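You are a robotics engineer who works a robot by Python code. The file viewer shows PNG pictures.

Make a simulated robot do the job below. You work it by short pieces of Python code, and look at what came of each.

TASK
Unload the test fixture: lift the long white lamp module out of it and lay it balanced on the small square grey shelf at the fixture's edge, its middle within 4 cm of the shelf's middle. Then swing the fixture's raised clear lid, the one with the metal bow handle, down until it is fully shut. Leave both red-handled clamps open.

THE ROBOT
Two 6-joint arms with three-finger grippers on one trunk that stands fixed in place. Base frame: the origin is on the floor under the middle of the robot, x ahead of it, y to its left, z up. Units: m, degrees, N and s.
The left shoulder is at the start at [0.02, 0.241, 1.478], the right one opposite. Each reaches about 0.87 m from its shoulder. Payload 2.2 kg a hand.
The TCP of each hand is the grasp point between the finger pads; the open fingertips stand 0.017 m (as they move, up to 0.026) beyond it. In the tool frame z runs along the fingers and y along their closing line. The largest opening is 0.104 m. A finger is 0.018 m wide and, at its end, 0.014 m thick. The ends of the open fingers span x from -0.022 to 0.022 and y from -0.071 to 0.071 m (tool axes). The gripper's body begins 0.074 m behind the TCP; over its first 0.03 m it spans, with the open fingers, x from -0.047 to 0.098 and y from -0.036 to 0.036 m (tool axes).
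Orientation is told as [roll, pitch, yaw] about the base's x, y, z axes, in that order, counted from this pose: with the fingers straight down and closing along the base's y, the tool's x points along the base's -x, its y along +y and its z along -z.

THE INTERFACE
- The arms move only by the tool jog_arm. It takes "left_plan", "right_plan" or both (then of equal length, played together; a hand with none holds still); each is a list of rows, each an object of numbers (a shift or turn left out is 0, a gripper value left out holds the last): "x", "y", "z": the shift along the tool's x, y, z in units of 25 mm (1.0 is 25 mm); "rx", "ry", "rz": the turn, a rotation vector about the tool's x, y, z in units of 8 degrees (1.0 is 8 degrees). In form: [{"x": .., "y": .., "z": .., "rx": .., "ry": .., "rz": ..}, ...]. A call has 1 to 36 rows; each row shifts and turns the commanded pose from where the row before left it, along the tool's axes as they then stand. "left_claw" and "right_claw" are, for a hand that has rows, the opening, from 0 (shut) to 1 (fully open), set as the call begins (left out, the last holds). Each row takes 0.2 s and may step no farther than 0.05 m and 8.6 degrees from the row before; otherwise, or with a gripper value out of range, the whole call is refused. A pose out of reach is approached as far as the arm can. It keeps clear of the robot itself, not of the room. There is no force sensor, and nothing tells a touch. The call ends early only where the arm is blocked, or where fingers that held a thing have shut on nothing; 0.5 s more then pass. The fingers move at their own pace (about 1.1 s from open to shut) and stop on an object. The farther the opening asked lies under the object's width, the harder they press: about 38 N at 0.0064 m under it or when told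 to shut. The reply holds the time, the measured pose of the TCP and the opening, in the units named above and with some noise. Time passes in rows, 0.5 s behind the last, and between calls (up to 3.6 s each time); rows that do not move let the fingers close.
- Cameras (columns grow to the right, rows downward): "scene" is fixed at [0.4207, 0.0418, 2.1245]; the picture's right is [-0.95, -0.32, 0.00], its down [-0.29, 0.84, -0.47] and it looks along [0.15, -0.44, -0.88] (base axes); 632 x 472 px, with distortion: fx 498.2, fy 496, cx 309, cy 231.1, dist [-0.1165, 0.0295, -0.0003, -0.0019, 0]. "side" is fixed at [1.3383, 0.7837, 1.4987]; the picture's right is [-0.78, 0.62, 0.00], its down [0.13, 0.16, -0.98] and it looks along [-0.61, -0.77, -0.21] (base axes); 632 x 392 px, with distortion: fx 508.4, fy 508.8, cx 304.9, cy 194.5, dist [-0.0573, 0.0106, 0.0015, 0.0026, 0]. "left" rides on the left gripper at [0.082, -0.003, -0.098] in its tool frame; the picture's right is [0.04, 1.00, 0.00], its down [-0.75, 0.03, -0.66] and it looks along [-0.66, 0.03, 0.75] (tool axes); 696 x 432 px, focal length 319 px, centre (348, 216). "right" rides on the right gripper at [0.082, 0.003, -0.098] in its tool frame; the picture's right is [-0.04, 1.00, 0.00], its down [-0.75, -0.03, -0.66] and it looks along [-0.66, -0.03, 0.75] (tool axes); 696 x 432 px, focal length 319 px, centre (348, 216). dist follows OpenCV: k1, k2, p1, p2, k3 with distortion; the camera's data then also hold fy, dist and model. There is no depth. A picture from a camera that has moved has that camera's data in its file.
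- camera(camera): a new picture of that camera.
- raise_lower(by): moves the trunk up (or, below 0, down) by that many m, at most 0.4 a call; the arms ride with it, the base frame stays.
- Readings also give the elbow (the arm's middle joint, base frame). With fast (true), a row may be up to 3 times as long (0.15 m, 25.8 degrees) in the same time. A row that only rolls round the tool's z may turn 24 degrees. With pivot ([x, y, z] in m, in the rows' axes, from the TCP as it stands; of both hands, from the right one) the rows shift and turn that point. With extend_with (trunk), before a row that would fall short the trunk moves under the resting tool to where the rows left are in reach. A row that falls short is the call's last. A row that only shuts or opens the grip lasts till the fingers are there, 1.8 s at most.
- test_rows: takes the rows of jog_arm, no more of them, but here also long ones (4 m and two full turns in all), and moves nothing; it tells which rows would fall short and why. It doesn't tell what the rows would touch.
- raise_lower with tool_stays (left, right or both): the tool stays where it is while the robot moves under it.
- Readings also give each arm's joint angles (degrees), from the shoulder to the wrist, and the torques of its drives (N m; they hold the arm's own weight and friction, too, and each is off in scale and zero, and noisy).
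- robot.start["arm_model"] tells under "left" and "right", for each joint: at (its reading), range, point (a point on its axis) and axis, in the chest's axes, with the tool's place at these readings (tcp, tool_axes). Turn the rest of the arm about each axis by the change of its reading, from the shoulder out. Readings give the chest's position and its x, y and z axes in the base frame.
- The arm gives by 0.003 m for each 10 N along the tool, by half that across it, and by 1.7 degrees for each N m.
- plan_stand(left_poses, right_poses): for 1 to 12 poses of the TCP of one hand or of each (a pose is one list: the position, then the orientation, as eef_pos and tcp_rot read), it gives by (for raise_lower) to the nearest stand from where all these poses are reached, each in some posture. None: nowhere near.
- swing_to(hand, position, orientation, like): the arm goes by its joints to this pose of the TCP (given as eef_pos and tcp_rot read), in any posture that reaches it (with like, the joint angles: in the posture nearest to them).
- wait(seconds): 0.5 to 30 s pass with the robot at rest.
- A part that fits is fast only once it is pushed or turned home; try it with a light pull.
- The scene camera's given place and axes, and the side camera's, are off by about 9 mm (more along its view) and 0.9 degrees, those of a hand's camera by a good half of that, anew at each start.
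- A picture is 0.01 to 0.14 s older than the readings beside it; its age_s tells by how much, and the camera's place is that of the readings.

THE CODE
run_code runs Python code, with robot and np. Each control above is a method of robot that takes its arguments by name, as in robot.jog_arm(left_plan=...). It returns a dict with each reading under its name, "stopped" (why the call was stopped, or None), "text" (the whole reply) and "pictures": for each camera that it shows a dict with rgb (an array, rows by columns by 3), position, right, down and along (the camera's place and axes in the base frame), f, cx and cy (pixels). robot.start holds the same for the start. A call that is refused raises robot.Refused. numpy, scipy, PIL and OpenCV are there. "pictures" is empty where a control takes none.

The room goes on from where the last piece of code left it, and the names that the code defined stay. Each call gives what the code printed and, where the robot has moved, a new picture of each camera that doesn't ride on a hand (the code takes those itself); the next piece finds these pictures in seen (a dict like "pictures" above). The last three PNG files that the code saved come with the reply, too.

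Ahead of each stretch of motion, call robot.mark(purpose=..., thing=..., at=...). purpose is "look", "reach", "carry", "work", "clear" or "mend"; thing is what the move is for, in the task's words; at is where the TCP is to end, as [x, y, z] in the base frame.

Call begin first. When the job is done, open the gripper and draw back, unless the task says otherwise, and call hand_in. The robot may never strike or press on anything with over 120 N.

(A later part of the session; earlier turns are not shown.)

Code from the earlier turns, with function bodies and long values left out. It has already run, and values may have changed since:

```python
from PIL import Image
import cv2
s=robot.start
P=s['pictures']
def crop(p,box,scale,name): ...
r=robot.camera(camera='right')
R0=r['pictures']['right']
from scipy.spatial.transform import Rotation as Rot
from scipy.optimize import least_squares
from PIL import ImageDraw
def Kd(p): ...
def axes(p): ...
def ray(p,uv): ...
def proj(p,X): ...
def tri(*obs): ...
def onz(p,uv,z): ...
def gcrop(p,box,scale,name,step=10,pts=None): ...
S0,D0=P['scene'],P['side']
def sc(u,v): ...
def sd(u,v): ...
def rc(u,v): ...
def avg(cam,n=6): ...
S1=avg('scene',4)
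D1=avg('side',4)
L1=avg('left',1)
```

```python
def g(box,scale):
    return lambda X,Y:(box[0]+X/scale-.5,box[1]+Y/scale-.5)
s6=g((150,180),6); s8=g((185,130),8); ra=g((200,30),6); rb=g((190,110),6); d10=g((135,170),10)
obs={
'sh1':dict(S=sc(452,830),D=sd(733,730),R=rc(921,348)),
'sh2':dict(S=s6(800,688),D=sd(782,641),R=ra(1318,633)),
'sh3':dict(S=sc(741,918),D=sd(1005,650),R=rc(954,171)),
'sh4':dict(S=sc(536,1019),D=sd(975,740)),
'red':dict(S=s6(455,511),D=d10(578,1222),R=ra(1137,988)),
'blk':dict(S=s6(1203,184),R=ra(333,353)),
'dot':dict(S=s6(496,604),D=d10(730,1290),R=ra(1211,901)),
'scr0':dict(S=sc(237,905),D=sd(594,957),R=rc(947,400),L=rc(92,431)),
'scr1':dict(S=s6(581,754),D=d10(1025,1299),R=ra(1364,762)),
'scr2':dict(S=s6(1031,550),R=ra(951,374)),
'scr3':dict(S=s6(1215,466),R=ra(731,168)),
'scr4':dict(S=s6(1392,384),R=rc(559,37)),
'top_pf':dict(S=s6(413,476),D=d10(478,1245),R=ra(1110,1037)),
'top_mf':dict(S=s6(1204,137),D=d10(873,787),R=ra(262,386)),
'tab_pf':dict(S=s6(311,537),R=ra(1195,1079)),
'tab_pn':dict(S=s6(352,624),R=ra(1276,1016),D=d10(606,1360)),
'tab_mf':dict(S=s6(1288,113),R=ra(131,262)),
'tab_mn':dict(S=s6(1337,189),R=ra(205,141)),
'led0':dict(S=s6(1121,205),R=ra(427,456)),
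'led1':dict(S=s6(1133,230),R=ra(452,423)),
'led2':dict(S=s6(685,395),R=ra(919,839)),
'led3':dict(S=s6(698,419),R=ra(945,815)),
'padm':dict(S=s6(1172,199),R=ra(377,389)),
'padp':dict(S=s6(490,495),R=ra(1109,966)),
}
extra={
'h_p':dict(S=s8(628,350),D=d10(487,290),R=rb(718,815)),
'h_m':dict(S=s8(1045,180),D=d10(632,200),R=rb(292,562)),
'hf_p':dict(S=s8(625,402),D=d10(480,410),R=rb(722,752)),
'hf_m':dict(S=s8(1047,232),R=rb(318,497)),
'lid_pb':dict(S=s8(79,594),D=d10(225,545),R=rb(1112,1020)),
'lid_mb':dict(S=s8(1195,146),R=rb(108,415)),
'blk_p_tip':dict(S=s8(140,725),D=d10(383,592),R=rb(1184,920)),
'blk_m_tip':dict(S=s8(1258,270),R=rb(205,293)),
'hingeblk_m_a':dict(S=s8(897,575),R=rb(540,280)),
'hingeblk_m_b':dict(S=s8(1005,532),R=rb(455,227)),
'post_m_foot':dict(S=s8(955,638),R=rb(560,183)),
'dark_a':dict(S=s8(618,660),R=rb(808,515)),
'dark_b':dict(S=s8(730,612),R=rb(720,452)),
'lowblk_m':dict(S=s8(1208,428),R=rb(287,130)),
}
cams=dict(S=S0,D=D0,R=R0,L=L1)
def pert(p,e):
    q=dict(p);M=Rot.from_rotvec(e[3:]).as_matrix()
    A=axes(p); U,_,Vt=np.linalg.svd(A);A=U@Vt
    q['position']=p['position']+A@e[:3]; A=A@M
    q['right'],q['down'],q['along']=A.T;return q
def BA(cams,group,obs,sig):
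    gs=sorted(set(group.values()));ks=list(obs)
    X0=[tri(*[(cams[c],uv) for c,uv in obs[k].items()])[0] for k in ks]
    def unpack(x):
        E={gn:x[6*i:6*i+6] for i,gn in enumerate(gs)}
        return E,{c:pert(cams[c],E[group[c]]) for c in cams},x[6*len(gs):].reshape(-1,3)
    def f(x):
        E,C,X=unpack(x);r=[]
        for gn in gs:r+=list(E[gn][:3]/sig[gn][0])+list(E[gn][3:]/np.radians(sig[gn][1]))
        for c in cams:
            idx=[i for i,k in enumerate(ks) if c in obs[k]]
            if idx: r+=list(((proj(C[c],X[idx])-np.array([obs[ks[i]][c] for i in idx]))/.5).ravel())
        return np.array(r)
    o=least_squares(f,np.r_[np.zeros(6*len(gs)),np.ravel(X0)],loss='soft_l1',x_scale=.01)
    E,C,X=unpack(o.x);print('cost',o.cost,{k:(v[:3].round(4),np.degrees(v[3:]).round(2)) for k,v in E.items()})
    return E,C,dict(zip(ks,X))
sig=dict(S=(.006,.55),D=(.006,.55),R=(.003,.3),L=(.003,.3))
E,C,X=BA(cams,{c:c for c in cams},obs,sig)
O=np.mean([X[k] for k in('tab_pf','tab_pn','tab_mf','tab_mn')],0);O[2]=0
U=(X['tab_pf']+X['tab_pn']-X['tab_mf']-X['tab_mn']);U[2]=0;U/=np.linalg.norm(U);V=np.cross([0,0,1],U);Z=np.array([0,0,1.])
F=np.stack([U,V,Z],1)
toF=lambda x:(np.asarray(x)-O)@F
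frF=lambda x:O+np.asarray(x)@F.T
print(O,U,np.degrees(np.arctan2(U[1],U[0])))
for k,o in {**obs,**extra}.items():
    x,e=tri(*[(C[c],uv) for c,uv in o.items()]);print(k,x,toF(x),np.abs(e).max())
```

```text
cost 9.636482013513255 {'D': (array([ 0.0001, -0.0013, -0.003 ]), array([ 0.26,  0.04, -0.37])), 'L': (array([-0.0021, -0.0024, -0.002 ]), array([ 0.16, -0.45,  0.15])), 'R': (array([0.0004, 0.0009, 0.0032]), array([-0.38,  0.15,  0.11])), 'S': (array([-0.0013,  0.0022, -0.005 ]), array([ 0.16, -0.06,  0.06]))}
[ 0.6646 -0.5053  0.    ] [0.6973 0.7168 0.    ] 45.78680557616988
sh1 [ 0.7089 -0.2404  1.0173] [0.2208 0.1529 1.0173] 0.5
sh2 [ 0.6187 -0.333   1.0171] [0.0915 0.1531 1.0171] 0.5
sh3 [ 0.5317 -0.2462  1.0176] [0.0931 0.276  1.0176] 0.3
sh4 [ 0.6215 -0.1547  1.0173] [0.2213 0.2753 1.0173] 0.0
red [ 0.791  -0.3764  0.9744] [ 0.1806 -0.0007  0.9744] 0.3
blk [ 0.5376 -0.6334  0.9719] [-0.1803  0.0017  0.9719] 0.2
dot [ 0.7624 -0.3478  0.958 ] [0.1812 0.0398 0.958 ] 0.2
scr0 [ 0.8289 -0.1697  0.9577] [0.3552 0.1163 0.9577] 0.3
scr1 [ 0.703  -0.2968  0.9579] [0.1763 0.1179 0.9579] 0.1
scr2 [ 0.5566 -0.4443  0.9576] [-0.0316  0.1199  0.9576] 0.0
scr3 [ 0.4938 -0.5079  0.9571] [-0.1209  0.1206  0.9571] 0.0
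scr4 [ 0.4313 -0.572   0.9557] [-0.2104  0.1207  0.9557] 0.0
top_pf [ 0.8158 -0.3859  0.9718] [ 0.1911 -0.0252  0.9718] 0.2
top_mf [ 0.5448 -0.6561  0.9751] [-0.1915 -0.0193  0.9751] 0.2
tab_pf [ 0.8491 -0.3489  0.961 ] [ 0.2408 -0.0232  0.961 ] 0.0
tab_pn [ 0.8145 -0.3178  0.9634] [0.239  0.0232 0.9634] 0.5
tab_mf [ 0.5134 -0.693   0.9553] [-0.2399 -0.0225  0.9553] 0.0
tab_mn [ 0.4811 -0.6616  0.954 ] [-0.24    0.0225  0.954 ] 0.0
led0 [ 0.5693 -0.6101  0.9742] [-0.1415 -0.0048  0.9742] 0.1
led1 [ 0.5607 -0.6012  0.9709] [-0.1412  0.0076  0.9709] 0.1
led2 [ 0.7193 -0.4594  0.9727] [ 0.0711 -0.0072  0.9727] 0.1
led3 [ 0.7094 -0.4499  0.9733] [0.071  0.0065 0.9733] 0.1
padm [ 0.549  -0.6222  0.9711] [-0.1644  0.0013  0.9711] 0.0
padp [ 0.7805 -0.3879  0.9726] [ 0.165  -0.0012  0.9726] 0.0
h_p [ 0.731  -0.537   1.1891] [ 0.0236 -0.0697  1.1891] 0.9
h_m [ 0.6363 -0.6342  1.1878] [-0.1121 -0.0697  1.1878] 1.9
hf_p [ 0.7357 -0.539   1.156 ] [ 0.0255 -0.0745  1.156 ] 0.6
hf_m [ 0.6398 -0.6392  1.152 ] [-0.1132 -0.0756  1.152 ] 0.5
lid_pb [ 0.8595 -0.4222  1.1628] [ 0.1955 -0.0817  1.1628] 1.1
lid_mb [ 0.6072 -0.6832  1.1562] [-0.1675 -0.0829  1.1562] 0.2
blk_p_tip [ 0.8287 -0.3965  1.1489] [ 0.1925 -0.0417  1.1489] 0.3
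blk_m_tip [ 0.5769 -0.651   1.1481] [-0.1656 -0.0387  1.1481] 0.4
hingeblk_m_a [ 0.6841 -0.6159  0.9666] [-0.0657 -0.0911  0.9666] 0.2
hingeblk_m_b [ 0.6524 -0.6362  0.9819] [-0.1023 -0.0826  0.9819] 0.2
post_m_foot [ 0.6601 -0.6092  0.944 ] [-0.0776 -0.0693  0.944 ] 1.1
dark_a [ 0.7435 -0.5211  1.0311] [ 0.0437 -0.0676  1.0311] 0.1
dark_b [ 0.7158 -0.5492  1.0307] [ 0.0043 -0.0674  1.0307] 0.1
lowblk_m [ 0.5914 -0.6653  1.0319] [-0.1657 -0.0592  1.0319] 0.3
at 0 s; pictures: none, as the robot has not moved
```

```python
AM=s['arm_model']['right']
def fk(q,chest=np.array([0.0013,-0.0002,1.4783]),full=False):
    Rm=np.eye(3);t=np.zeros(3);pts=[]
    for i in range(7):
        p=np.array(AM['point'][i]);a=np.array(AM['axis'][i]);pts.append(Rm@p+t+chest)
        if np.linalg.norm(a)<.5: continue
        Ri=Rot.from_rotvec(a/np.linalg.norm(a)*np.radians(q[i]-AM['at'][i])).as_matrix()
        t=t+Rm@(p-Ri@p);Rm=Rm@Ri
    T=Rm@np.array(AM['tcp'])+t+chest;A=Rm@np.array(AM['tool_axes']).T
    return (T,A,pts) if full else (T,A)
R00=np.diag([-1.,1,-1])
def rpy2R(r): return Rot.from_euler('xyz',r,degrees=True).as_matrix()@R00
def R2rpy(A): return Rot.from_matrix(A@R00.T).as_euler('xyz',degrees=True)
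idx=[0,1,3,4,5,6];lo=np.array(AM['range'])[idx,0];hi=np.array(AM['range'])[idx,1]
def ik(p,A,q0,cz=1.4783):
    ch=np.array([0.0013,-0.0002,cz])
    def f(x):
        q=np.zeros(7);q[idx]=x;T,B=fk(q,ch)
        return np.r_[T-p,.2*Rot.from_matrix(B@A.T).as_rotvec()]
    o=least_squares(f,np.clip(np.array(q0,float)[idx],lo+.01,hi-.01),bounds=(lo,hi),xtol=1e-12,ftol=1e-12,gtol=1e-14)
    q=np.zeros(7);q[idx]=o.x;return q.round(1),round(float(np.linalg.norm(o.fun)),4)
def Rg(a,b):
    # a: wrist leans to the robot (+V); b: wrist leans to -U
    return F@Rot.from_euler('x',-a,degrees=True).as_matrix()@Rot.from_euler('y',-b,degrees=True).as_matrix()@R00
qd=[75,26,0,35,-25,-100,0]
for du,a,b in[(0,0,0),(0,7,10),(0,10,10),(0,12,0),(0,15,0),(-.02,7,8),(-.03,6,8),(-.03,8,8),(-.04,5,8),(-.04,8,5),(-.06,5,5),(-.08,4,4)]:
    p=frF([du,0,.98]);A=Rg(a,b)
    r=robot.plan_stand(right_poses=[list(map(float,np.r_[p,R2rpy(A)]))])
    print(du,a,b,ik(p,A,qd,1.19),r['text'][:150])
print('post bracket',toF(tri((C['S'],sc(1040,192)),(C['D'],d10(778,570)),(C['R'],rc(290,160)))[0]),tri((C['S'],sc(1040,192)),(C['D'],d10(778,570)),(C['R'],rc(290,160))))
print('shoulder',toF([.0207,-.2412,1.478]))
gcrop(D1,(385,115,505,295),6,'a.png')
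gcrop(D1,(260,0,340,115),9,'b.png')
gcrop(S1,(340,0,520,220),5,'c.png')
```

```text
0 0 0 (array([ 84.6,  22.4,   0. ,  10.6,   2.1, -90.9, -67.9]), 0.0227) by: None
0 7 10 (array([ 77.6,  24.9,   0. ,  22.9,  12.2, -91.5, -69. ]), 0.0) by: None
0 10 10 (array([ 71.5,  25.2,   0. ,  34.2,  13.6, -94.1, -67.3]), 0.0) by: -0.4
0 12 0 (array([ 75.3,  21.5,   0. ,  28. ,   0.5, -93.3, -66. ]), 0.0) by: None
0 15 0 (array([ 70.5,  21.6,   0. ,  37. ,   0.9, -95.1, -65.2]), 0.0) by: -0.4
-0.02 7 8 (array([ 74.6,  26.3,   0. ,  28.5,  12.1, -95.2, -69.1]), 0.0) by: None
-0.03 6 8 (array([ 74.7,  27.2,   0. ,  28.2,  12.7, -96.1, -69.8]), 0.0) by: None
-0.03 8 8 (array([ 71.1,  27.5,   0. ,  34.8,  13.7, -97.4, -68.8]), 0.0) by: -0.4
-0.04 5 8 (array([ 74.9,  28.2,   0. ,  27.6,  13.3, -96.8, -70.6]), 0.0) by: None
-0.04 8 5 (array([ 71.3,  27.4,   0. ,  34.7,  10.8, -98.5, -69.1]), 0.0) by: None
-0.06 5 5 (array([ 73.4,  29.1,   0. ,  30.5,  11.5, -99.4, -71.1]), 0.0) by: None
-0.08 4 4 (array([  72.8,   30.7,    0. ,   31.2,   11.8, -101.1,  -72.3]), 0.0) by: None
post bracket [-0.3252 -0.0905  1.0112] (array([ 0.5026, -0.8016,  1.0112]), [array([ 0.8, -0. ]), array([-0.4, -0. ]), array([1.2, 0.5])])
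shoulder [-0.2597  0.6457  1.478 ]
at 0 s; pictures: scene, side, a.png, b.png, c.png
```

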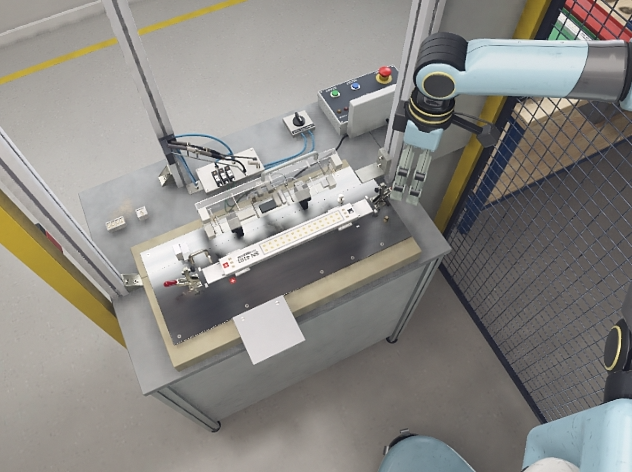

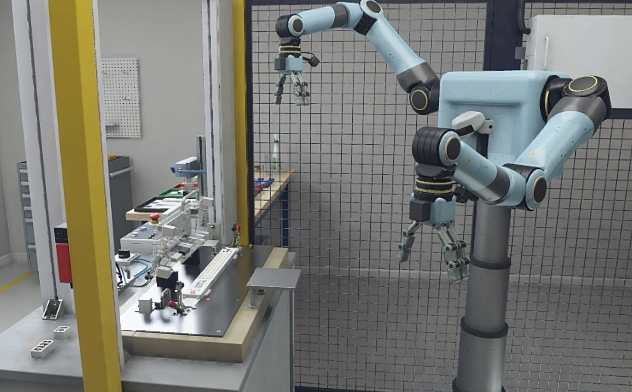

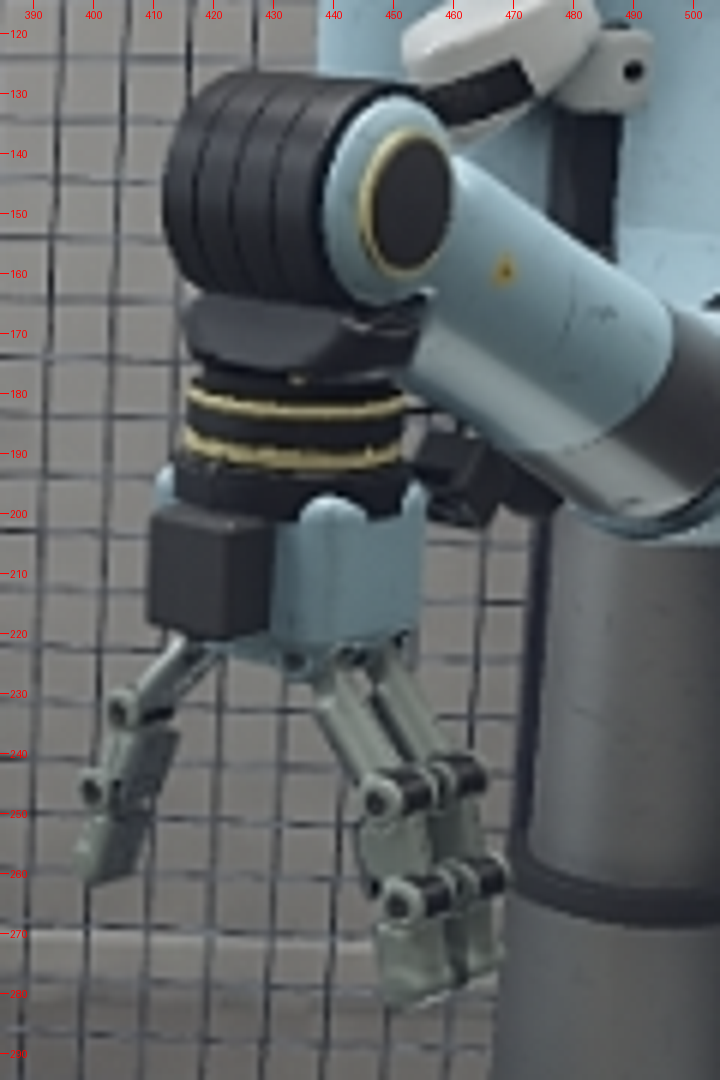

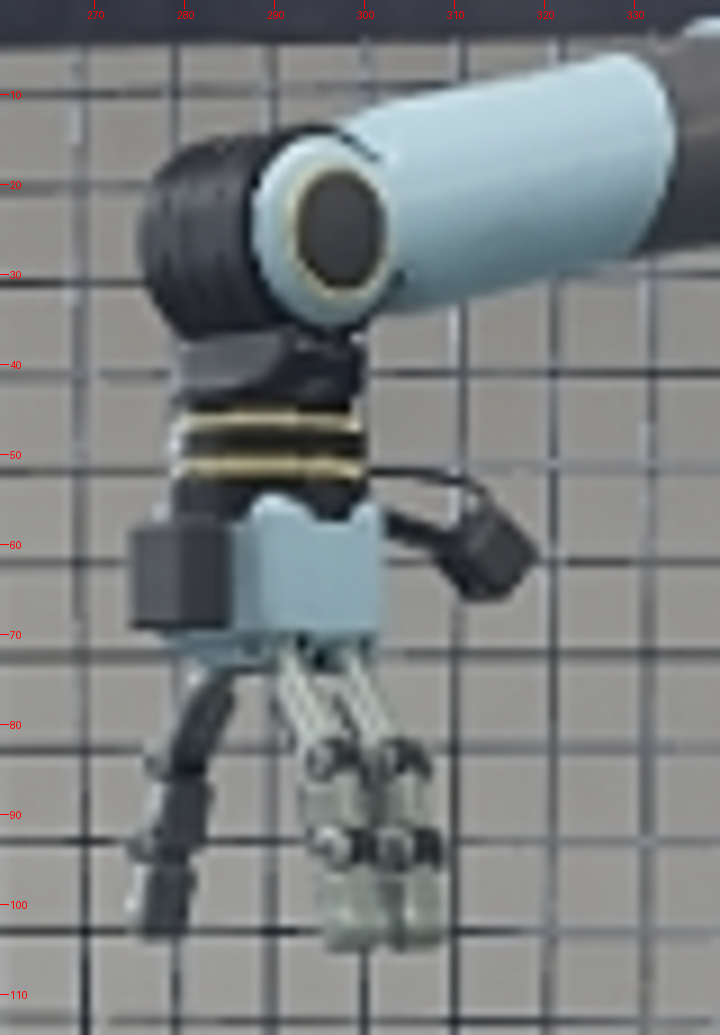

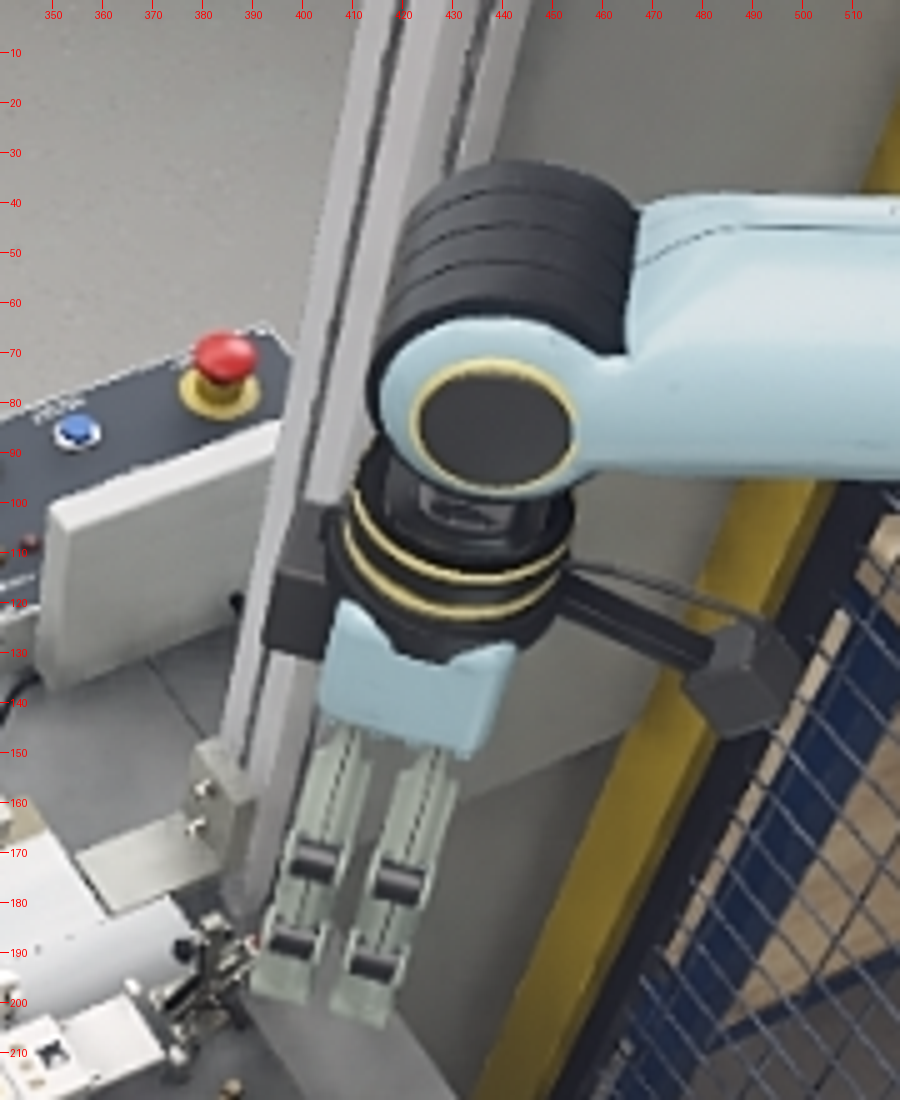

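```python
def rows_between(p0,A0,p1,A1,n=None,step=.04,ang=7.5,ease=False):
    rv=Rot.from_matrix(A0.T@A1).as_rotvec()
    if n is None: n=int(max(1,np.ceil(np.linalg.norm(p1-p0)/step),np.ceil(np.degrees(np.linalg.norm(rv))/ang)))
    ts=np.linspace(0,1,n+1)
    if ease: ts=ts*ts*(3-2*ts)
    return rows_of([(p0+(p1-p0)*t,A0@Rot.from_rotvec(rv*t).as_matrix()) for t in ts])
def rows_of(poses):
    out=[]
    for (p,A),(q,B) in zip(poses[:-1],poses[1:]):
        d=A.T@(q-p)/.025;r=np.degrees(Rot.from_matrix(A.T@B).as_rotvec())/8
        out.append(dict(zip(('x','y','z','rx','ry','rz'),map(float,np.r_[d,r]))))
    return out
pc=np.array(s['right_eef_pos']);Ac=rpy2R(s['right_tcp_rot'])
for du,a,b in[(0,7,10),(-.02,7,8),(-.03,6,8),(-.04,5,5),(-.05,4,5)]:
    p=frF([du,0,.98+.29]);A=Rg(a,b)
    r=robot.plan_stand(right_poses=[list(map(float,np.r_[p,R2rpy(A)]))])
    print(du,a,b,ik(p,A,qd),r['text'][:150])
    print(robot.test_rows(right_plan=rows_between(pc,Ac,p,A,n=8))['text'])
q0=np.array(s['right_joint angles'])
for tgt,a,b in[([-.06,.08,1.40],8,8)]:
    q1,e=ik(frF(tgt),Rg(a,b),qd);print(q1,e)
    for t in np.linspace(0,1,11):
        T,A,pts=fk(q0+(q1-q0)*t,full=True);print(round(t,1),T,toF(T),A[:,2],'wrist',toF(pts[5]),'elb',pts[3])
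```

```text
0 7 10 (array([ 77.8,  24.9,   0. ,  22.9,  12.1, -91.6, -69. ]), 0.0) by: None
right hand would fall short: row 4, 5, 6, 7, 8 (row 4: joint 2 at its end (1 is at the shoulder); short by 0.021 m and 3.0 degrees; another posture of the arm reaches the last pose; with extend_with the robot looks for a place from which the rows are in reach)
-0.02 7 8 (array([ 74.8,  26.3,   0. ,  28.5,  12. , -95.4, -69.1]), 0.0) by: None
right hand would fall short: row 5, 6, 7, 8 (row 5: joint 2 at its end (1 is at the shoulder); short by 0.04 m and 6.0 degrees; another posture of the arm reaches the last pose; with extend_with the robot looks for a place from which the rows are in reach)
-0.03 6 8 (array([ 74.9,  27.2,   0. ,  28.2,  12.7, -96.2, -69.8]), 0.0) by: None
right hand would fall short: row 5, 6, 7, 8 (row 5: joint 2 at its end (1 is at the shoulder); short by 0.02 m and 3.0 degrees; another posture of the arm reaches the last pose; with extend_with the robot looks for a place from which the rows are in reach)
-0.04 5 5 (array([ 77.6,  27. ,   0. ,  23.3,   8.8, -95.9, -70.7]), 0.0) by: None
right hand would fall short: row 5, 6, 7, 8 (row 5: joint 2 at its end (1 is at the shoulder); short by 0.02 m and 3.0 degrees; another posture of the arm reaches the last pose; with extend_with the robot looks for a place from which the rows are in reach)
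-0.05 4 5 (array([ 78. ,  27.9,   0. ,  22.5,   9.2, -96.5, -71.6]), 0.0) by: None
right hand would fall short: row 6, 7, 8 (row 6: joint 2 at its end (1 is at the shoulder); short by 0.039 m and 6.0 degrees; another posture of the arm reaches the last pose; with extend_with the robot looks for a place from which the rows are in reach)
[  58.6   37.6    0.    76.8   35.5 -115.   -53.8] 0.0484
0.0 [ 0.4125 -0.4584  1.4722] [-0.1421  0.2134  1.4722] [ 0.0032 -0.0011 -1.    ] wrist [-0.1424  0.2141  1.6844] elb [ 0.098  -0.4554  1.7372]
0.1 [ 0.4002 -0.5128  1.4814] [-0.1897  0.1843  1.4814] [ 0.086  -0.0084 -0.9963] wrist [-0.2011  0.1986  1.6928] elb [ 0.064  -0.5002  1.7017]
0.2 [ 0.3901 -0.5606  1.4778] [-0.231   0.1581  1.4778] [ 0.1606 -0.0153 -0.9869] wrist [-0.2524  0.1848  1.6872] elb [ 0.0401 -0.5365  1.655 ]
0.3 [ 0.3857 -0.5995  1.4633] [-0.2619  0.1342  1.4633] [ 0.2248 -0.0201 -0.9742] wrist [-0.2921  0.1713  1.6701] elb [ 0.0291 -0.5632  1.601 ]
0.4 [ 0.3897 -0.6272  1.4412] [-0.279   0.112   1.4412] [ 0.2776 -0.021  -0.9605] wrist [-0.3168  0.1574  1.645 ] elb [ 0.0322 -0.5793  1.5438]
0.5 [ 0.4036 -0.6419  1.4155] [-0.2798  0.0918  1.4155] [ 0.319  -0.0172 -0.9476] wrist [-0.3244  0.1429  1.6166] elb [ 0.0497 -0.5844  1.4883]
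0.6 [ 0.4276 -0.6425  1.3909] [-0.2635  0.0741  1.3909] [ 0.3496 -0.0086 -0.9369] wrist [-0.3139  0.1286  1.5897] elb [ 0.0803 -0.5782  1.4388]
0.7 [ 0.4604 -0.6285  1.3718] [-0.2307  0.0604  1.3718] [ 0.3706  0.0039 -0.9288] wrist [-0.2861  0.1162  1.5689] elb [ 0.1213 -0.561   1.3992]
0.8 [ 0.4992 -0.6002  1.3624] [-0.1833  0.0524  1.3624] [ 0.3836  0.0179 -0.9233] wrist [-0.2428  0.1081  1.5584] elb [ 0.1693 -0.5334  1.3725]
0.9 [ 0.54   -0.5584  1.3658] [-0.1249  0.0523  1.3658] [ 0.3902  0.0304 -0.9202] wrist [-0.1873  0.1071  1.5611] elb [ 0.22   -0.4961  1.3603]
1.0 [ 0.5781 -0.5048  1.3834] [-0.0599  0.0623  1.3834] [ 0.3929  0.0375 -0.9188] wrist [-0.1238  0.1166  1.5784] elb [ 0.2688 -0.4506  1.363 ]
at 0 s; pictures: scene, side
```

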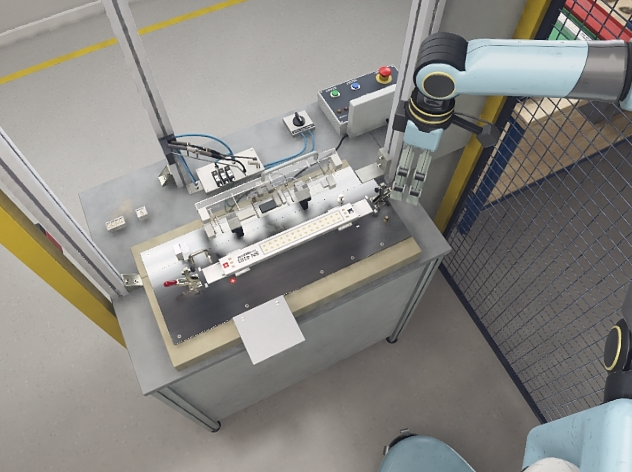

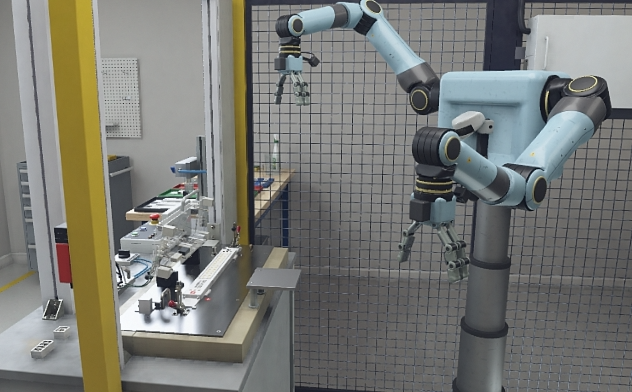

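```python
Sc,Dc,Rc=C['S'],C['D'],C['R']
def T_(name,*o):
    x,e=tri(*o);print(name,x,toF(x),np.abs(e).max());return x
T_('table corner',(Sc,(451,250)),(Dc,sd(978,562)))
T_('wood corner',(Sc,sc(1206,565)),(Dc,sd(940,541)))
for n,uv in[('post foot',(390,185)),('wall-table',(398,150))]: print(n,toF(onz(Sc,uv,.91)))
for n,uv in[('post foot R',rc(325,88)),('post foot R2',rc(280,47)),('wall',rc(278,40)),('wall',rc(230,62))]: print(n,toF(onz(Rc,uv,.91)))
for n,uv in[('fence foot',(441,275)),('fence foot',(545,425)),('wall floor',(432,161)),('wall floor',(466,147))]: x=onz(Sc,uv,0.05);print(n,x,toF(x))
T_('rear arm tip',(Sc,s8(565,230)),(Rc,rb(362,643)))
T_('rear clamp',(Sc,sc(190,125)),(Rc,rb(740,1205)))
for tgt,a,b in[([-.04,.03,1.35],6,8),([-.04,.04,1.34],6,8),([-.05,.06,1.32],6,8),([-.04,.03,1.38],8,8)]:
    q1,e=ik(frF(tgt),Rg(a,b),qd);print(q1,e)
    for t in np.linspace(0,1,6):
        T,A,pts=fk(q0+(q1-q0)*t,full=True);print(round(t,1),toF(T),'cam',toF(T+A@[.1,0,-.1]),'wrist',toF(pts[5]),'elb',pts[3])
```

```text
table corner [ 0.2449 -0.6422  0.9056] [-0.3908  0.2054  0.9056] 0.5
wood corner [ 0.3256 -0.5853  0.953 ] [-0.2937  0.1872  0.953 ] 0.4
post foot [-0.3489 -0.0506  0.91  ]
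wall-table [-0.4385 -0.1495  0.91  ]
post foot R [-0.3497 -0.0695  0.91  ]
post foot R2 [-0.3922 -0.0632  0.91  ]
wall [-0.3953 -0.0588  0.91  ]
wall [-0.4216 -0.1055  0.91  ]
fence foot [ 0.1388 -0.9813  0.05  ] [-0.7078  0.0449  0.05  ]
fence foot [-0.4166 -0.4638  0.05  ] [-0.7242  0.8039  0.05  ]
wall floor [ 0.3135 -1.5984  0.05  ] [-1.0283 -0.5106  0.05  ]
wall floor [ 0.1594 -1.75    0.05  ] [-1.2444 -0.5059  0.05  ]
rear arm tip [ 0.8465 -0.7162  0.9711] [-0.0243 -0.2774  0.9711] 1.0
rear clamp [ 1.0078 -0.5713  1.1451] [ 0.1921 -0.292   1.1451] 2.9
[  72.5   28.7    0.    47.6   15.4 -113.2  -65.9] 0.0
0.0 [-0.1421  0.2134  1.4722] cam [-0.212   0.2854  1.5719] wrist [-0.1424  0.2141  1.6844] elb [ 0.098  -0.4554  1.7372]
0.2 [-0.2591  0.1233  1.5038] cam [-0.3482  0.2066  1.5753] wrist [-0.2873  0.1721  1.7084] elb [ 0.0326 -0.5418  1.6466]
0.4 [-0.3407  0.058   1.4572] cam [-0.4368  0.145   1.5138] wrist [-0.3816  0.1295  1.6527] elb [ 0.0341 -0.5823  1.5252]
0.6 [-0.3268  0.0129  1.3711] cam [-0.4305  0.0902  1.4284] wrist [-0.3743  0.0782  1.5673] elb [ 0.1052 -0.5707  1.4239]
0.8 [-0.2093 -0.0029  1.3182] cam [-0.3232  0.0464  1.3861] wrist [-0.2571  0.038   1.5209] elb [ 0.2159 -0.5088  1.3836]
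1.0 [-0.0406  0.0299  1.3496] cam [-0.1535  0.0389  1.4344] wrist [-0.0699  0.0518  1.5587] elb [ 0.317  -0.406   1.4173]
[  68.7   29.     0.    53.    17.6 -114.8  -64.1] 0.0
0.0 [-0.1421  0.2134  1.4722] cam [-0.212   0.2854  1.5719] wrist [-0.1424  0.2141  1.6844] elb [ 0.098  -0.4554  1.7372]
0.2 [-0.2546  0.1292  1.4957] cam [-0.3436  0.2098  1.5704] wrist [-0.2804  0.1728  1.7017] elb [ 0.0348 -0.5416  1.6467]
0.4 [-0.3293  0.0671  1.4477] cam [-0.4265  0.1496  1.509 ] wrist [-0.3678  0.1316  1.6462] elb [ 0.035  -0.5823  1.5255]
0.6 [-0.3143  0.0241  1.3655] cam [-0.4193  0.0965  1.4267] wrist [-0.3593  0.0841  1.564 ] elb [ 0.1023 -0.571   1.4214]
0.8 [-0.2028  0.009   1.3137] cam [-0.3166  0.0552  1.3838] wrist [-0.2479  0.0481  1.5173] elb [ 0.2097 -0.5097  1.3741]
1.0 [-0.0398  0.04    1.3396] cam [-0.1527  0.0488  1.4243] wrist [-0.0692  0.062   1.5486] elb [ 0.3115 -0.4075  1.3981]
[  60.7   31.4    0.    62.8   24.  -115.   -60.4] 0.0106
0.0 [-0.1421  0.2134  1.4722] cam [-0.212   0.2854  1.5719] wrist [-0.1424  0.2141  1.6844] elb [ 0.098  -0.4554  1.7372]
0.2 [-0.2448  0.1403  1.4821] cam [-0.3337  0.216   1.5619] wrist [-0.2671  0.1749  1.6903] elb [ 0.0393 -0.5402  1.6488]
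0.4 [-0.3081  0.0843  1.4333] cam [-0.4071  0.1588  1.5014] wrist [-0.3432  0.1374  1.6358] elb [ 0.0358 -0.5816  1.5301]
0.6 [-0.2942  0.0446  1.3577] cam [-0.4013  0.109   1.4239] wrist [-0.3362  0.0976  1.5589] elb [ 0.0928 -0.5733  1.4218]
0.8 [-0.197   0.029   1.3054] cam [-0.3116  0.0712  1.3767] wrist [-0.2406  0.0687  1.5092] elb [ 0.1902 -0.5167  1.36  ]
1.0 [-0.0479  0.0529  1.3162] cam [-0.163   0.0635  1.3977] wrist [-0.0828  0.0791  1.5238] elb [ 0.2912 -0.42    1.3619]
[  74.9   28.3    0.    48.9   13.6 -114.8  -66.3] 0.0
0.0 [-0.1421  0.2134  1.4722] cam [-0.212   0.2854  1.5719] wrist [-0.1424  0.2141  1.6844] elb [ 0.098  -0.4554  1.7372]
0.2 [-0.26    0.1244  1.5054] cam [-0.3492  0.2077  1.577 ] wrist [-0.2877  0.1739  1.7099] elb [ 0.0312 -0.542   1.6463]
0.4 [-0.3406  0.0595  1.4613] cam [-0.4369  0.1463  1.5177] wrist [-0.3808  0.1323  1.6565] elb [ 0.0337 -0.5824  1.5246]
0.6 [-0.3246  0.0135  1.3807] cam [-0.4285  0.0907  1.4375] wrist [-0.3714  0.0813  1.5762] elb [ 0.1074 -0.5703  1.425 ]
0.8 [-0.2061 -0.0035  1.337 ] cam [-0.3201  0.0465  1.4042] wrist [-0.2534  0.0419  1.5388] elb [ 0.2202 -0.5076  1.3894]
1.0 [-0.0396  0.0301  1.3796] cam [-0.1525  0.0419  1.4639] wrist [-0.069   0.0593  1.5877] elb [ 0.3205 -0.4038  1.4294]
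at 0 s; pictures: none, as the robot has not moved
```

```python
for tgt,a,b in[([-.06,.08,1.38],18,16),([-.05,.09,1.38],20,14),([-.05,.08,1.37],16,12),([-.04,.09,1.37],18,12)]:
    q1,e=ik(frF(tgt),Rg(a,b),qd);print(tgt,q1,e)
    for t in (.4,.5,.6,.7):
        T,A,pts=fk(q0+(q1-q0)*t,full=True);print('  ',round(t,1),toF(T),'cam',toF(T+A@[.1,0,-.1]),'fing',toF(T+A@[0,-.071,.02]))
for cz in(1.2,1.23,1.26):
    print(cz)
    for n,tgt,a,b in[('grasp',[-.035,0,.985],5,7),('lift',[-.035,0.01,1.03],5,7),('carry',[-.02,.1,1.07],5,7),('carry',[.04,.16,1.07],5,7),('over',[.122,.214,1.07],5,7),('place',[.122,.214,1.045],5,7),('h0',[-.044,-.07,1.19],40,0),('h1',[-.044,.06,1.13],45,0),('h2',[-.044,.11,1.0],50,0)]:
        print('  ',n,ik(frF(tgt),Rg(a,b),qd,cz))
```

```text
[-0.06, 0.08, 1.38] [  54.    38.6    0.    84.8   36.6 -115.   -52.2] 0.0038
   0.4 [-0.2671  0.1252  1.429 ] cam [-0.3702  0.1858  1.5044] fing [-0.2959  0.0584  1.4167]
   0.5 [-0.2656  0.1069  1.4047] cam [-0.3743  0.1631  1.4757] fing [-0.2892  0.0377  1.3952]
   0.6 [-0.2488  0.0909  1.3824] cam [-0.3621  0.1417  1.45  ] fing [-0.2671  0.0197  1.3757]
   0.7 [-0.2174  0.0783  1.3659] cam [-0.3347  0.123   1.4309] fing [-0.2301  0.0057  1.3619]
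[-0.05, 0.09, 1.38] [  52.3   37.     0.    88.7   33.6 -115.   -51.2] 0.0089
   0.4 [-0.2626  0.1286  1.4194] cam [-0.3651  0.1874  1.497 ] fing [-0.2906  0.0614  1.4076]
   0.5 [-0.2589  0.1109  1.3948] cam [-0.3668  0.1654  1.4683] fing [-0.2814  0.0412  1.3862]
   0.6 [-0.2401  0.0955  1.3731] cam [-0.3525  0.1451  1.4432] fing [-0.2572  0.0239  1.3678]
   0.7 [-0.2072  0.0836  1.358 ] cam [-0.3234  0.1279  1.4253] fing [-0.2189  0.0108  1.356 ]
[-0.05, 0.08, 1.37] [  54.4   35.8    0.    82.6   31.8 -115.   -53.5] 0.014
   0.4 [-0.2721  0.1176  1.424 ] cam [-0.3744  0.1801  1.4991] fing [-0.3016  0.051   1.4127]
   0.5 [-0.2703  0.0985  1.3972] cam [-0.3776  0.1568  1.4684] fing [-0.2949  0.0295  1.3885]
   0.6 [-0.252   0.082   1.3723] cam [-0.3638  0.1352  1.4407] fing [-0.2715  0.0111  1.3663]
   0.7 [-0.2182  0.0695  1.3537] cam [-0.3337  0.1165  1.4203] fing [-0.2324 -0.0028  1.3501]
[-0.04, 0.09, 1.37] [  52.8   34.6    0.    86.4   30.6 -115.   -52.1] 0.0143
   0.4 [-0.2662  0.1226  1.4157] cam [-0.3684  0.1829  1.4927] fing [-0.2949  0.0556  1.4043]
   0.5 [-0.262   0.1042  1.389 ] cam [-0.3694  0.1603  1.462 ] fing [-0.2854  0.0348  1.3805]
   0.6 [-0.2418  0.0886  1.3651] cam [-0.3536  0.1398  1.435 ] fing [-0.26    0.0173  1.3596]
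   0.7 [-0.2067  0.0769  1.348 ] cam [-0.3222  0.1225  1.4157] fing [-0.2195  0.0043  1.3455]
1.2
   grasp (array([ 76.4,  27.2,   0. ,  24.3,  11.4, -95.1, -70.6]), 0.0)
   lift (array([  75.9,   27.5,    0. ,   33.4,   11.9, -103.6,  -68.9]), 0.0)
   carry (array([  56.5,   30.5,    0. ,   74.3,   29.9, -115. ,  -52.6]), 0.0432)
   carry (array([  50.9,   24.3,    0. ,   86.4,   31.2, -115. ,  -43.3]), 0.062)
   over (array([  57. ,    6. ,    0. ,   78.3,    9.6, -115. ,  -44.9]), 0.0667)
   place (array([  54.2,    5.8,    0. ,   79.6,    9. , -115. ,  -45.1]), 0.0571)
   h0 (array([ 82.6,  24.7,   0. ,  42.9, -10. , -88.3, -72.4]), 0.0)
   h1 (array([  51.8,   25.4,    0. ,   94.6,   -5.3, -108.7,  -64. ]), 0.0)
   h2 (array([ 27.6,  22.9,   0. , 108.5, -10. , -97.3, -54.2]), 0.0)
1.23
   grasp (array([ 74.2,  27.1,   0. ,  22.9,  12.2, -91.7, -70.8]), 0.0)
   lift (array([  72.4,   27.6,    0. ,   34.4,   13.4, -101.4,  -68.6]), 0.0)
   carry (array([  54.2,   29.7,    0. ,   74. ,   28.4, -115. ,  -53. ]), 0.0317)
   carry (array([  49.1,   22.8,    0. ,   85.4,   28. , -115. ,  -44.6]), 0.0508)
   over (array([  53.7,    5.8,    0. ,   79.8,    8.9, -115. ,  -45.1]), 0.0551)
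   place (array([  51.4,    5.5,    0. ,   80.2,    8.1, -115. ,  -45.3]), 0.0448)
   h0 (array([ 77.6,  25.4,   0. ,  46.8,  -8.2, -87.8, -71.3]), 0.0)
   h1 (array([  47.6,   25.9,    0. ,   95.7,   -4.3, -106. ,  -61.9]), 0.0)
   h2 (array([ 24.3,  22.3,   0. , 107.2, -10.7, -93.3, -52.4]), 0.0)
1.26
   grasp (array([ 73.8,  26.8,   0. ,  18.3,  12.3, -86.8, -71.5]), 0.0)
   lift (array([ 69.6,  27.6,   0. ,  34.1,  14.5, -98.5, -68.5]), 0.0)
   carry (array([  52.2,   28.7,    0. ,   73.3,   26.6, -115. ,  -53.5]), 0.0196)
   carry (array([  47.4,   21.3,    0. ,   84.1,   24.9, -115. ,  -45.9]), 0.039)
   over (array([  51. ,    5.4,    0. ,   80.2,    8. , -115. ,  -45.4]), 0.0426)
   place (array([  49.1,    5.1,    0. ,   80.1,    7.2, -115. ,  -45.6]), 0.0316)
   h0 (array([ 73.2,  25.9,   0. ,  49.5,  -6.6, -86.7, -70.1]), 0.0)
   h1 (array([  43.6,   26.1,    0. ,   96.2,   -3.7, -103.1,  -59.8]), 0.0)
   h2 (array([ 21.4,  21.5,   0. , 105.5, -11.8, -89.1, -50.7]), 0.0)
at 0 s; pictures: none, as the robot has not moved
```

```python
p=frF([-.06,.07,1.38]);A=Rg(18,17);q1,e=ik(p,A,qd);print(q1,e)
def show(r):
    global last
    last=r
    p=np.array(r['right_eef_pos']);A=rpy2R(r['right_tcp_rot'])
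    print('stopped',r['stopped'],'t',r['t'],'F',toF(p),'rot',r['right_tcp_rot'],'z_F',F.T@A[:,2],'w',r['right_grip_width'])
    print(' q',r['right_joint angles'],'tq',r['right_joint torques'],'chest',r['chest position'])
robot.mark(purpose='reach',thing='long white lamp module',at=list(map(float,frF([-.03,0,.985]))))
r=robot.swing_to(hand='right',position=list(map(float,p)),orientation=list(map(float,R2rpy(A))),like=list(map(float,q1)))
show(r);print(r['text'][:400])
R1=avg('right',3)
Image.fromarray(R1['rgb']).resize((1392,864),Image.LANCZOS).save('a.png')
```

```text
[  55.6   38.2    0.    81.7   35.8 -114.4  -54. ] 0.0
stopped None t 4.3 F [-0.0599  0.0697  1.3804] rot [-18.6, -16.0, 51.2] z_F [ 0.2902 -0.2929 -0.9111] w 0.1041
 q [56.1, 38.1, 0.0, 81.6, 35.6, -114.8, -54.1] tq [17.64, 6.45, -0.44, 8.46, 0.22, 0.5, 0.06] chest [0.0015, -0.0003, 1.4779]
t: 4.3
left_eef_pos: [0.6143, 0.2417, 1.19]
left_tcp_rot: [0.0, 0.1, -0.1]
left_grip_width: 0.1039
left_joint angles: [53.3, 0.0, 0.0, 61.9, 0.0, -115.1, 0.0]
left_joint torques: [22.32, 1.17, -0.9, 5.99, 0.0, 0.11, -0.15]
left_elbow: [0.3124, 0.2404, 1.2967]
right_eef_pos: [0.5728, -0.4997, 1.3804]
right_tcp_rot: [-18.6, -16.0, 51.2]
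right_grip_width: 0.1041
right_joint angles: [56.1, 38.1, 0.0,
at 4 s; pictures: scene, side, a.png
```

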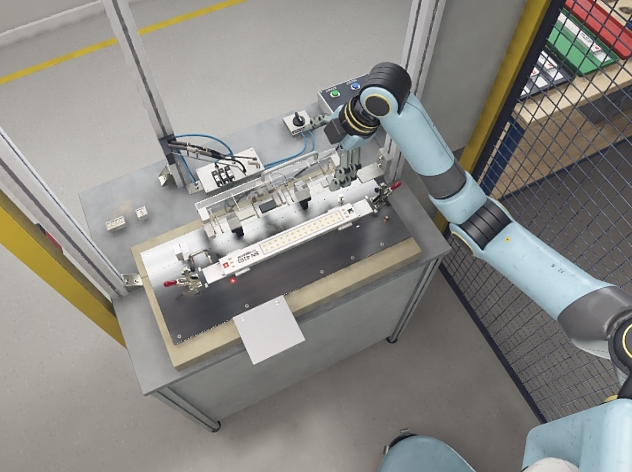

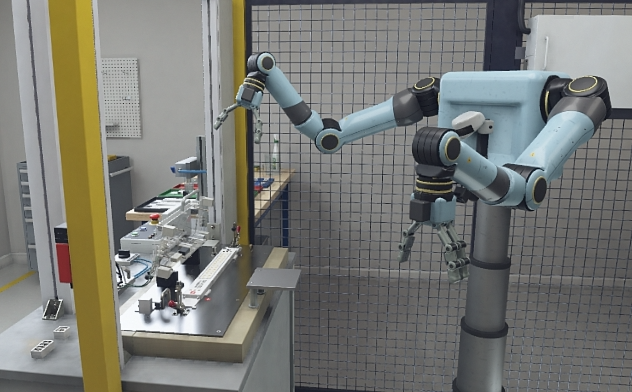

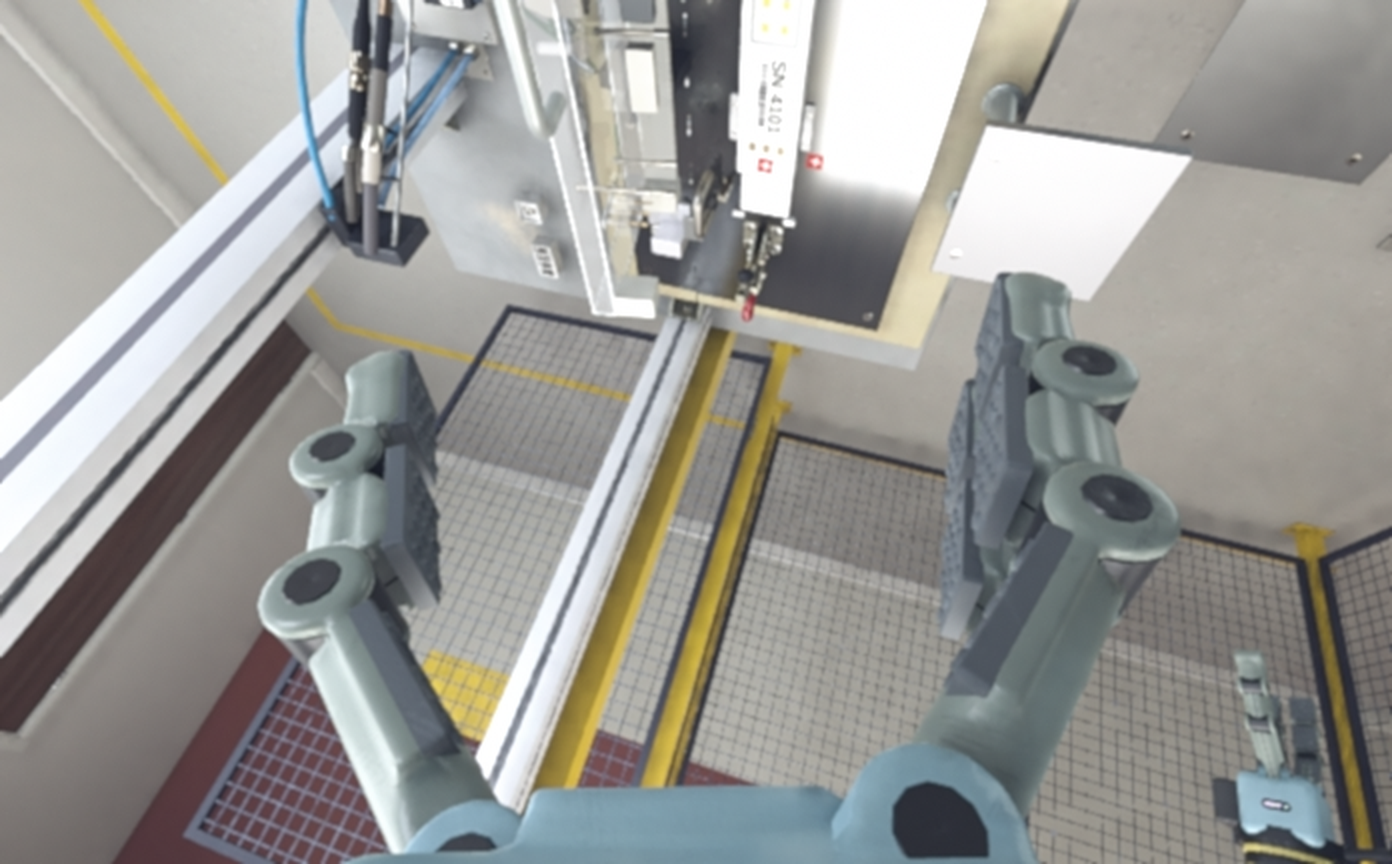

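```python
r=robot.raise_lower(by=-0.25);show(r)
R2=avg('right',3)
Image.fromarray(R2['rgb']).resize((1392,864),Image.LANCZOS).save('a.png')
gcrop(R2,(130,0,480,300),4,'b.png')
gcrop(R1,(230,0,480,190),6,'c.png')
```

```text
stopped None t 8.0 F [-0.0602  0.0696  1.1295] rot [-18.5, -16.0, 51.2] z_F [ 0.2902 -0.2912 -0.9116] w 0.1041
 q [57.1, 39.9, 0.0, 84.3, 38.2, -115.6, -52.5] tq [18.0, 6.18, -0.37, 7.94, 0.12, 0.62, 0.03] chest [0.0128, -0.0006, 1.2264]
at 8 s; pictures: scene, side, a.png, b.png, c.png
```

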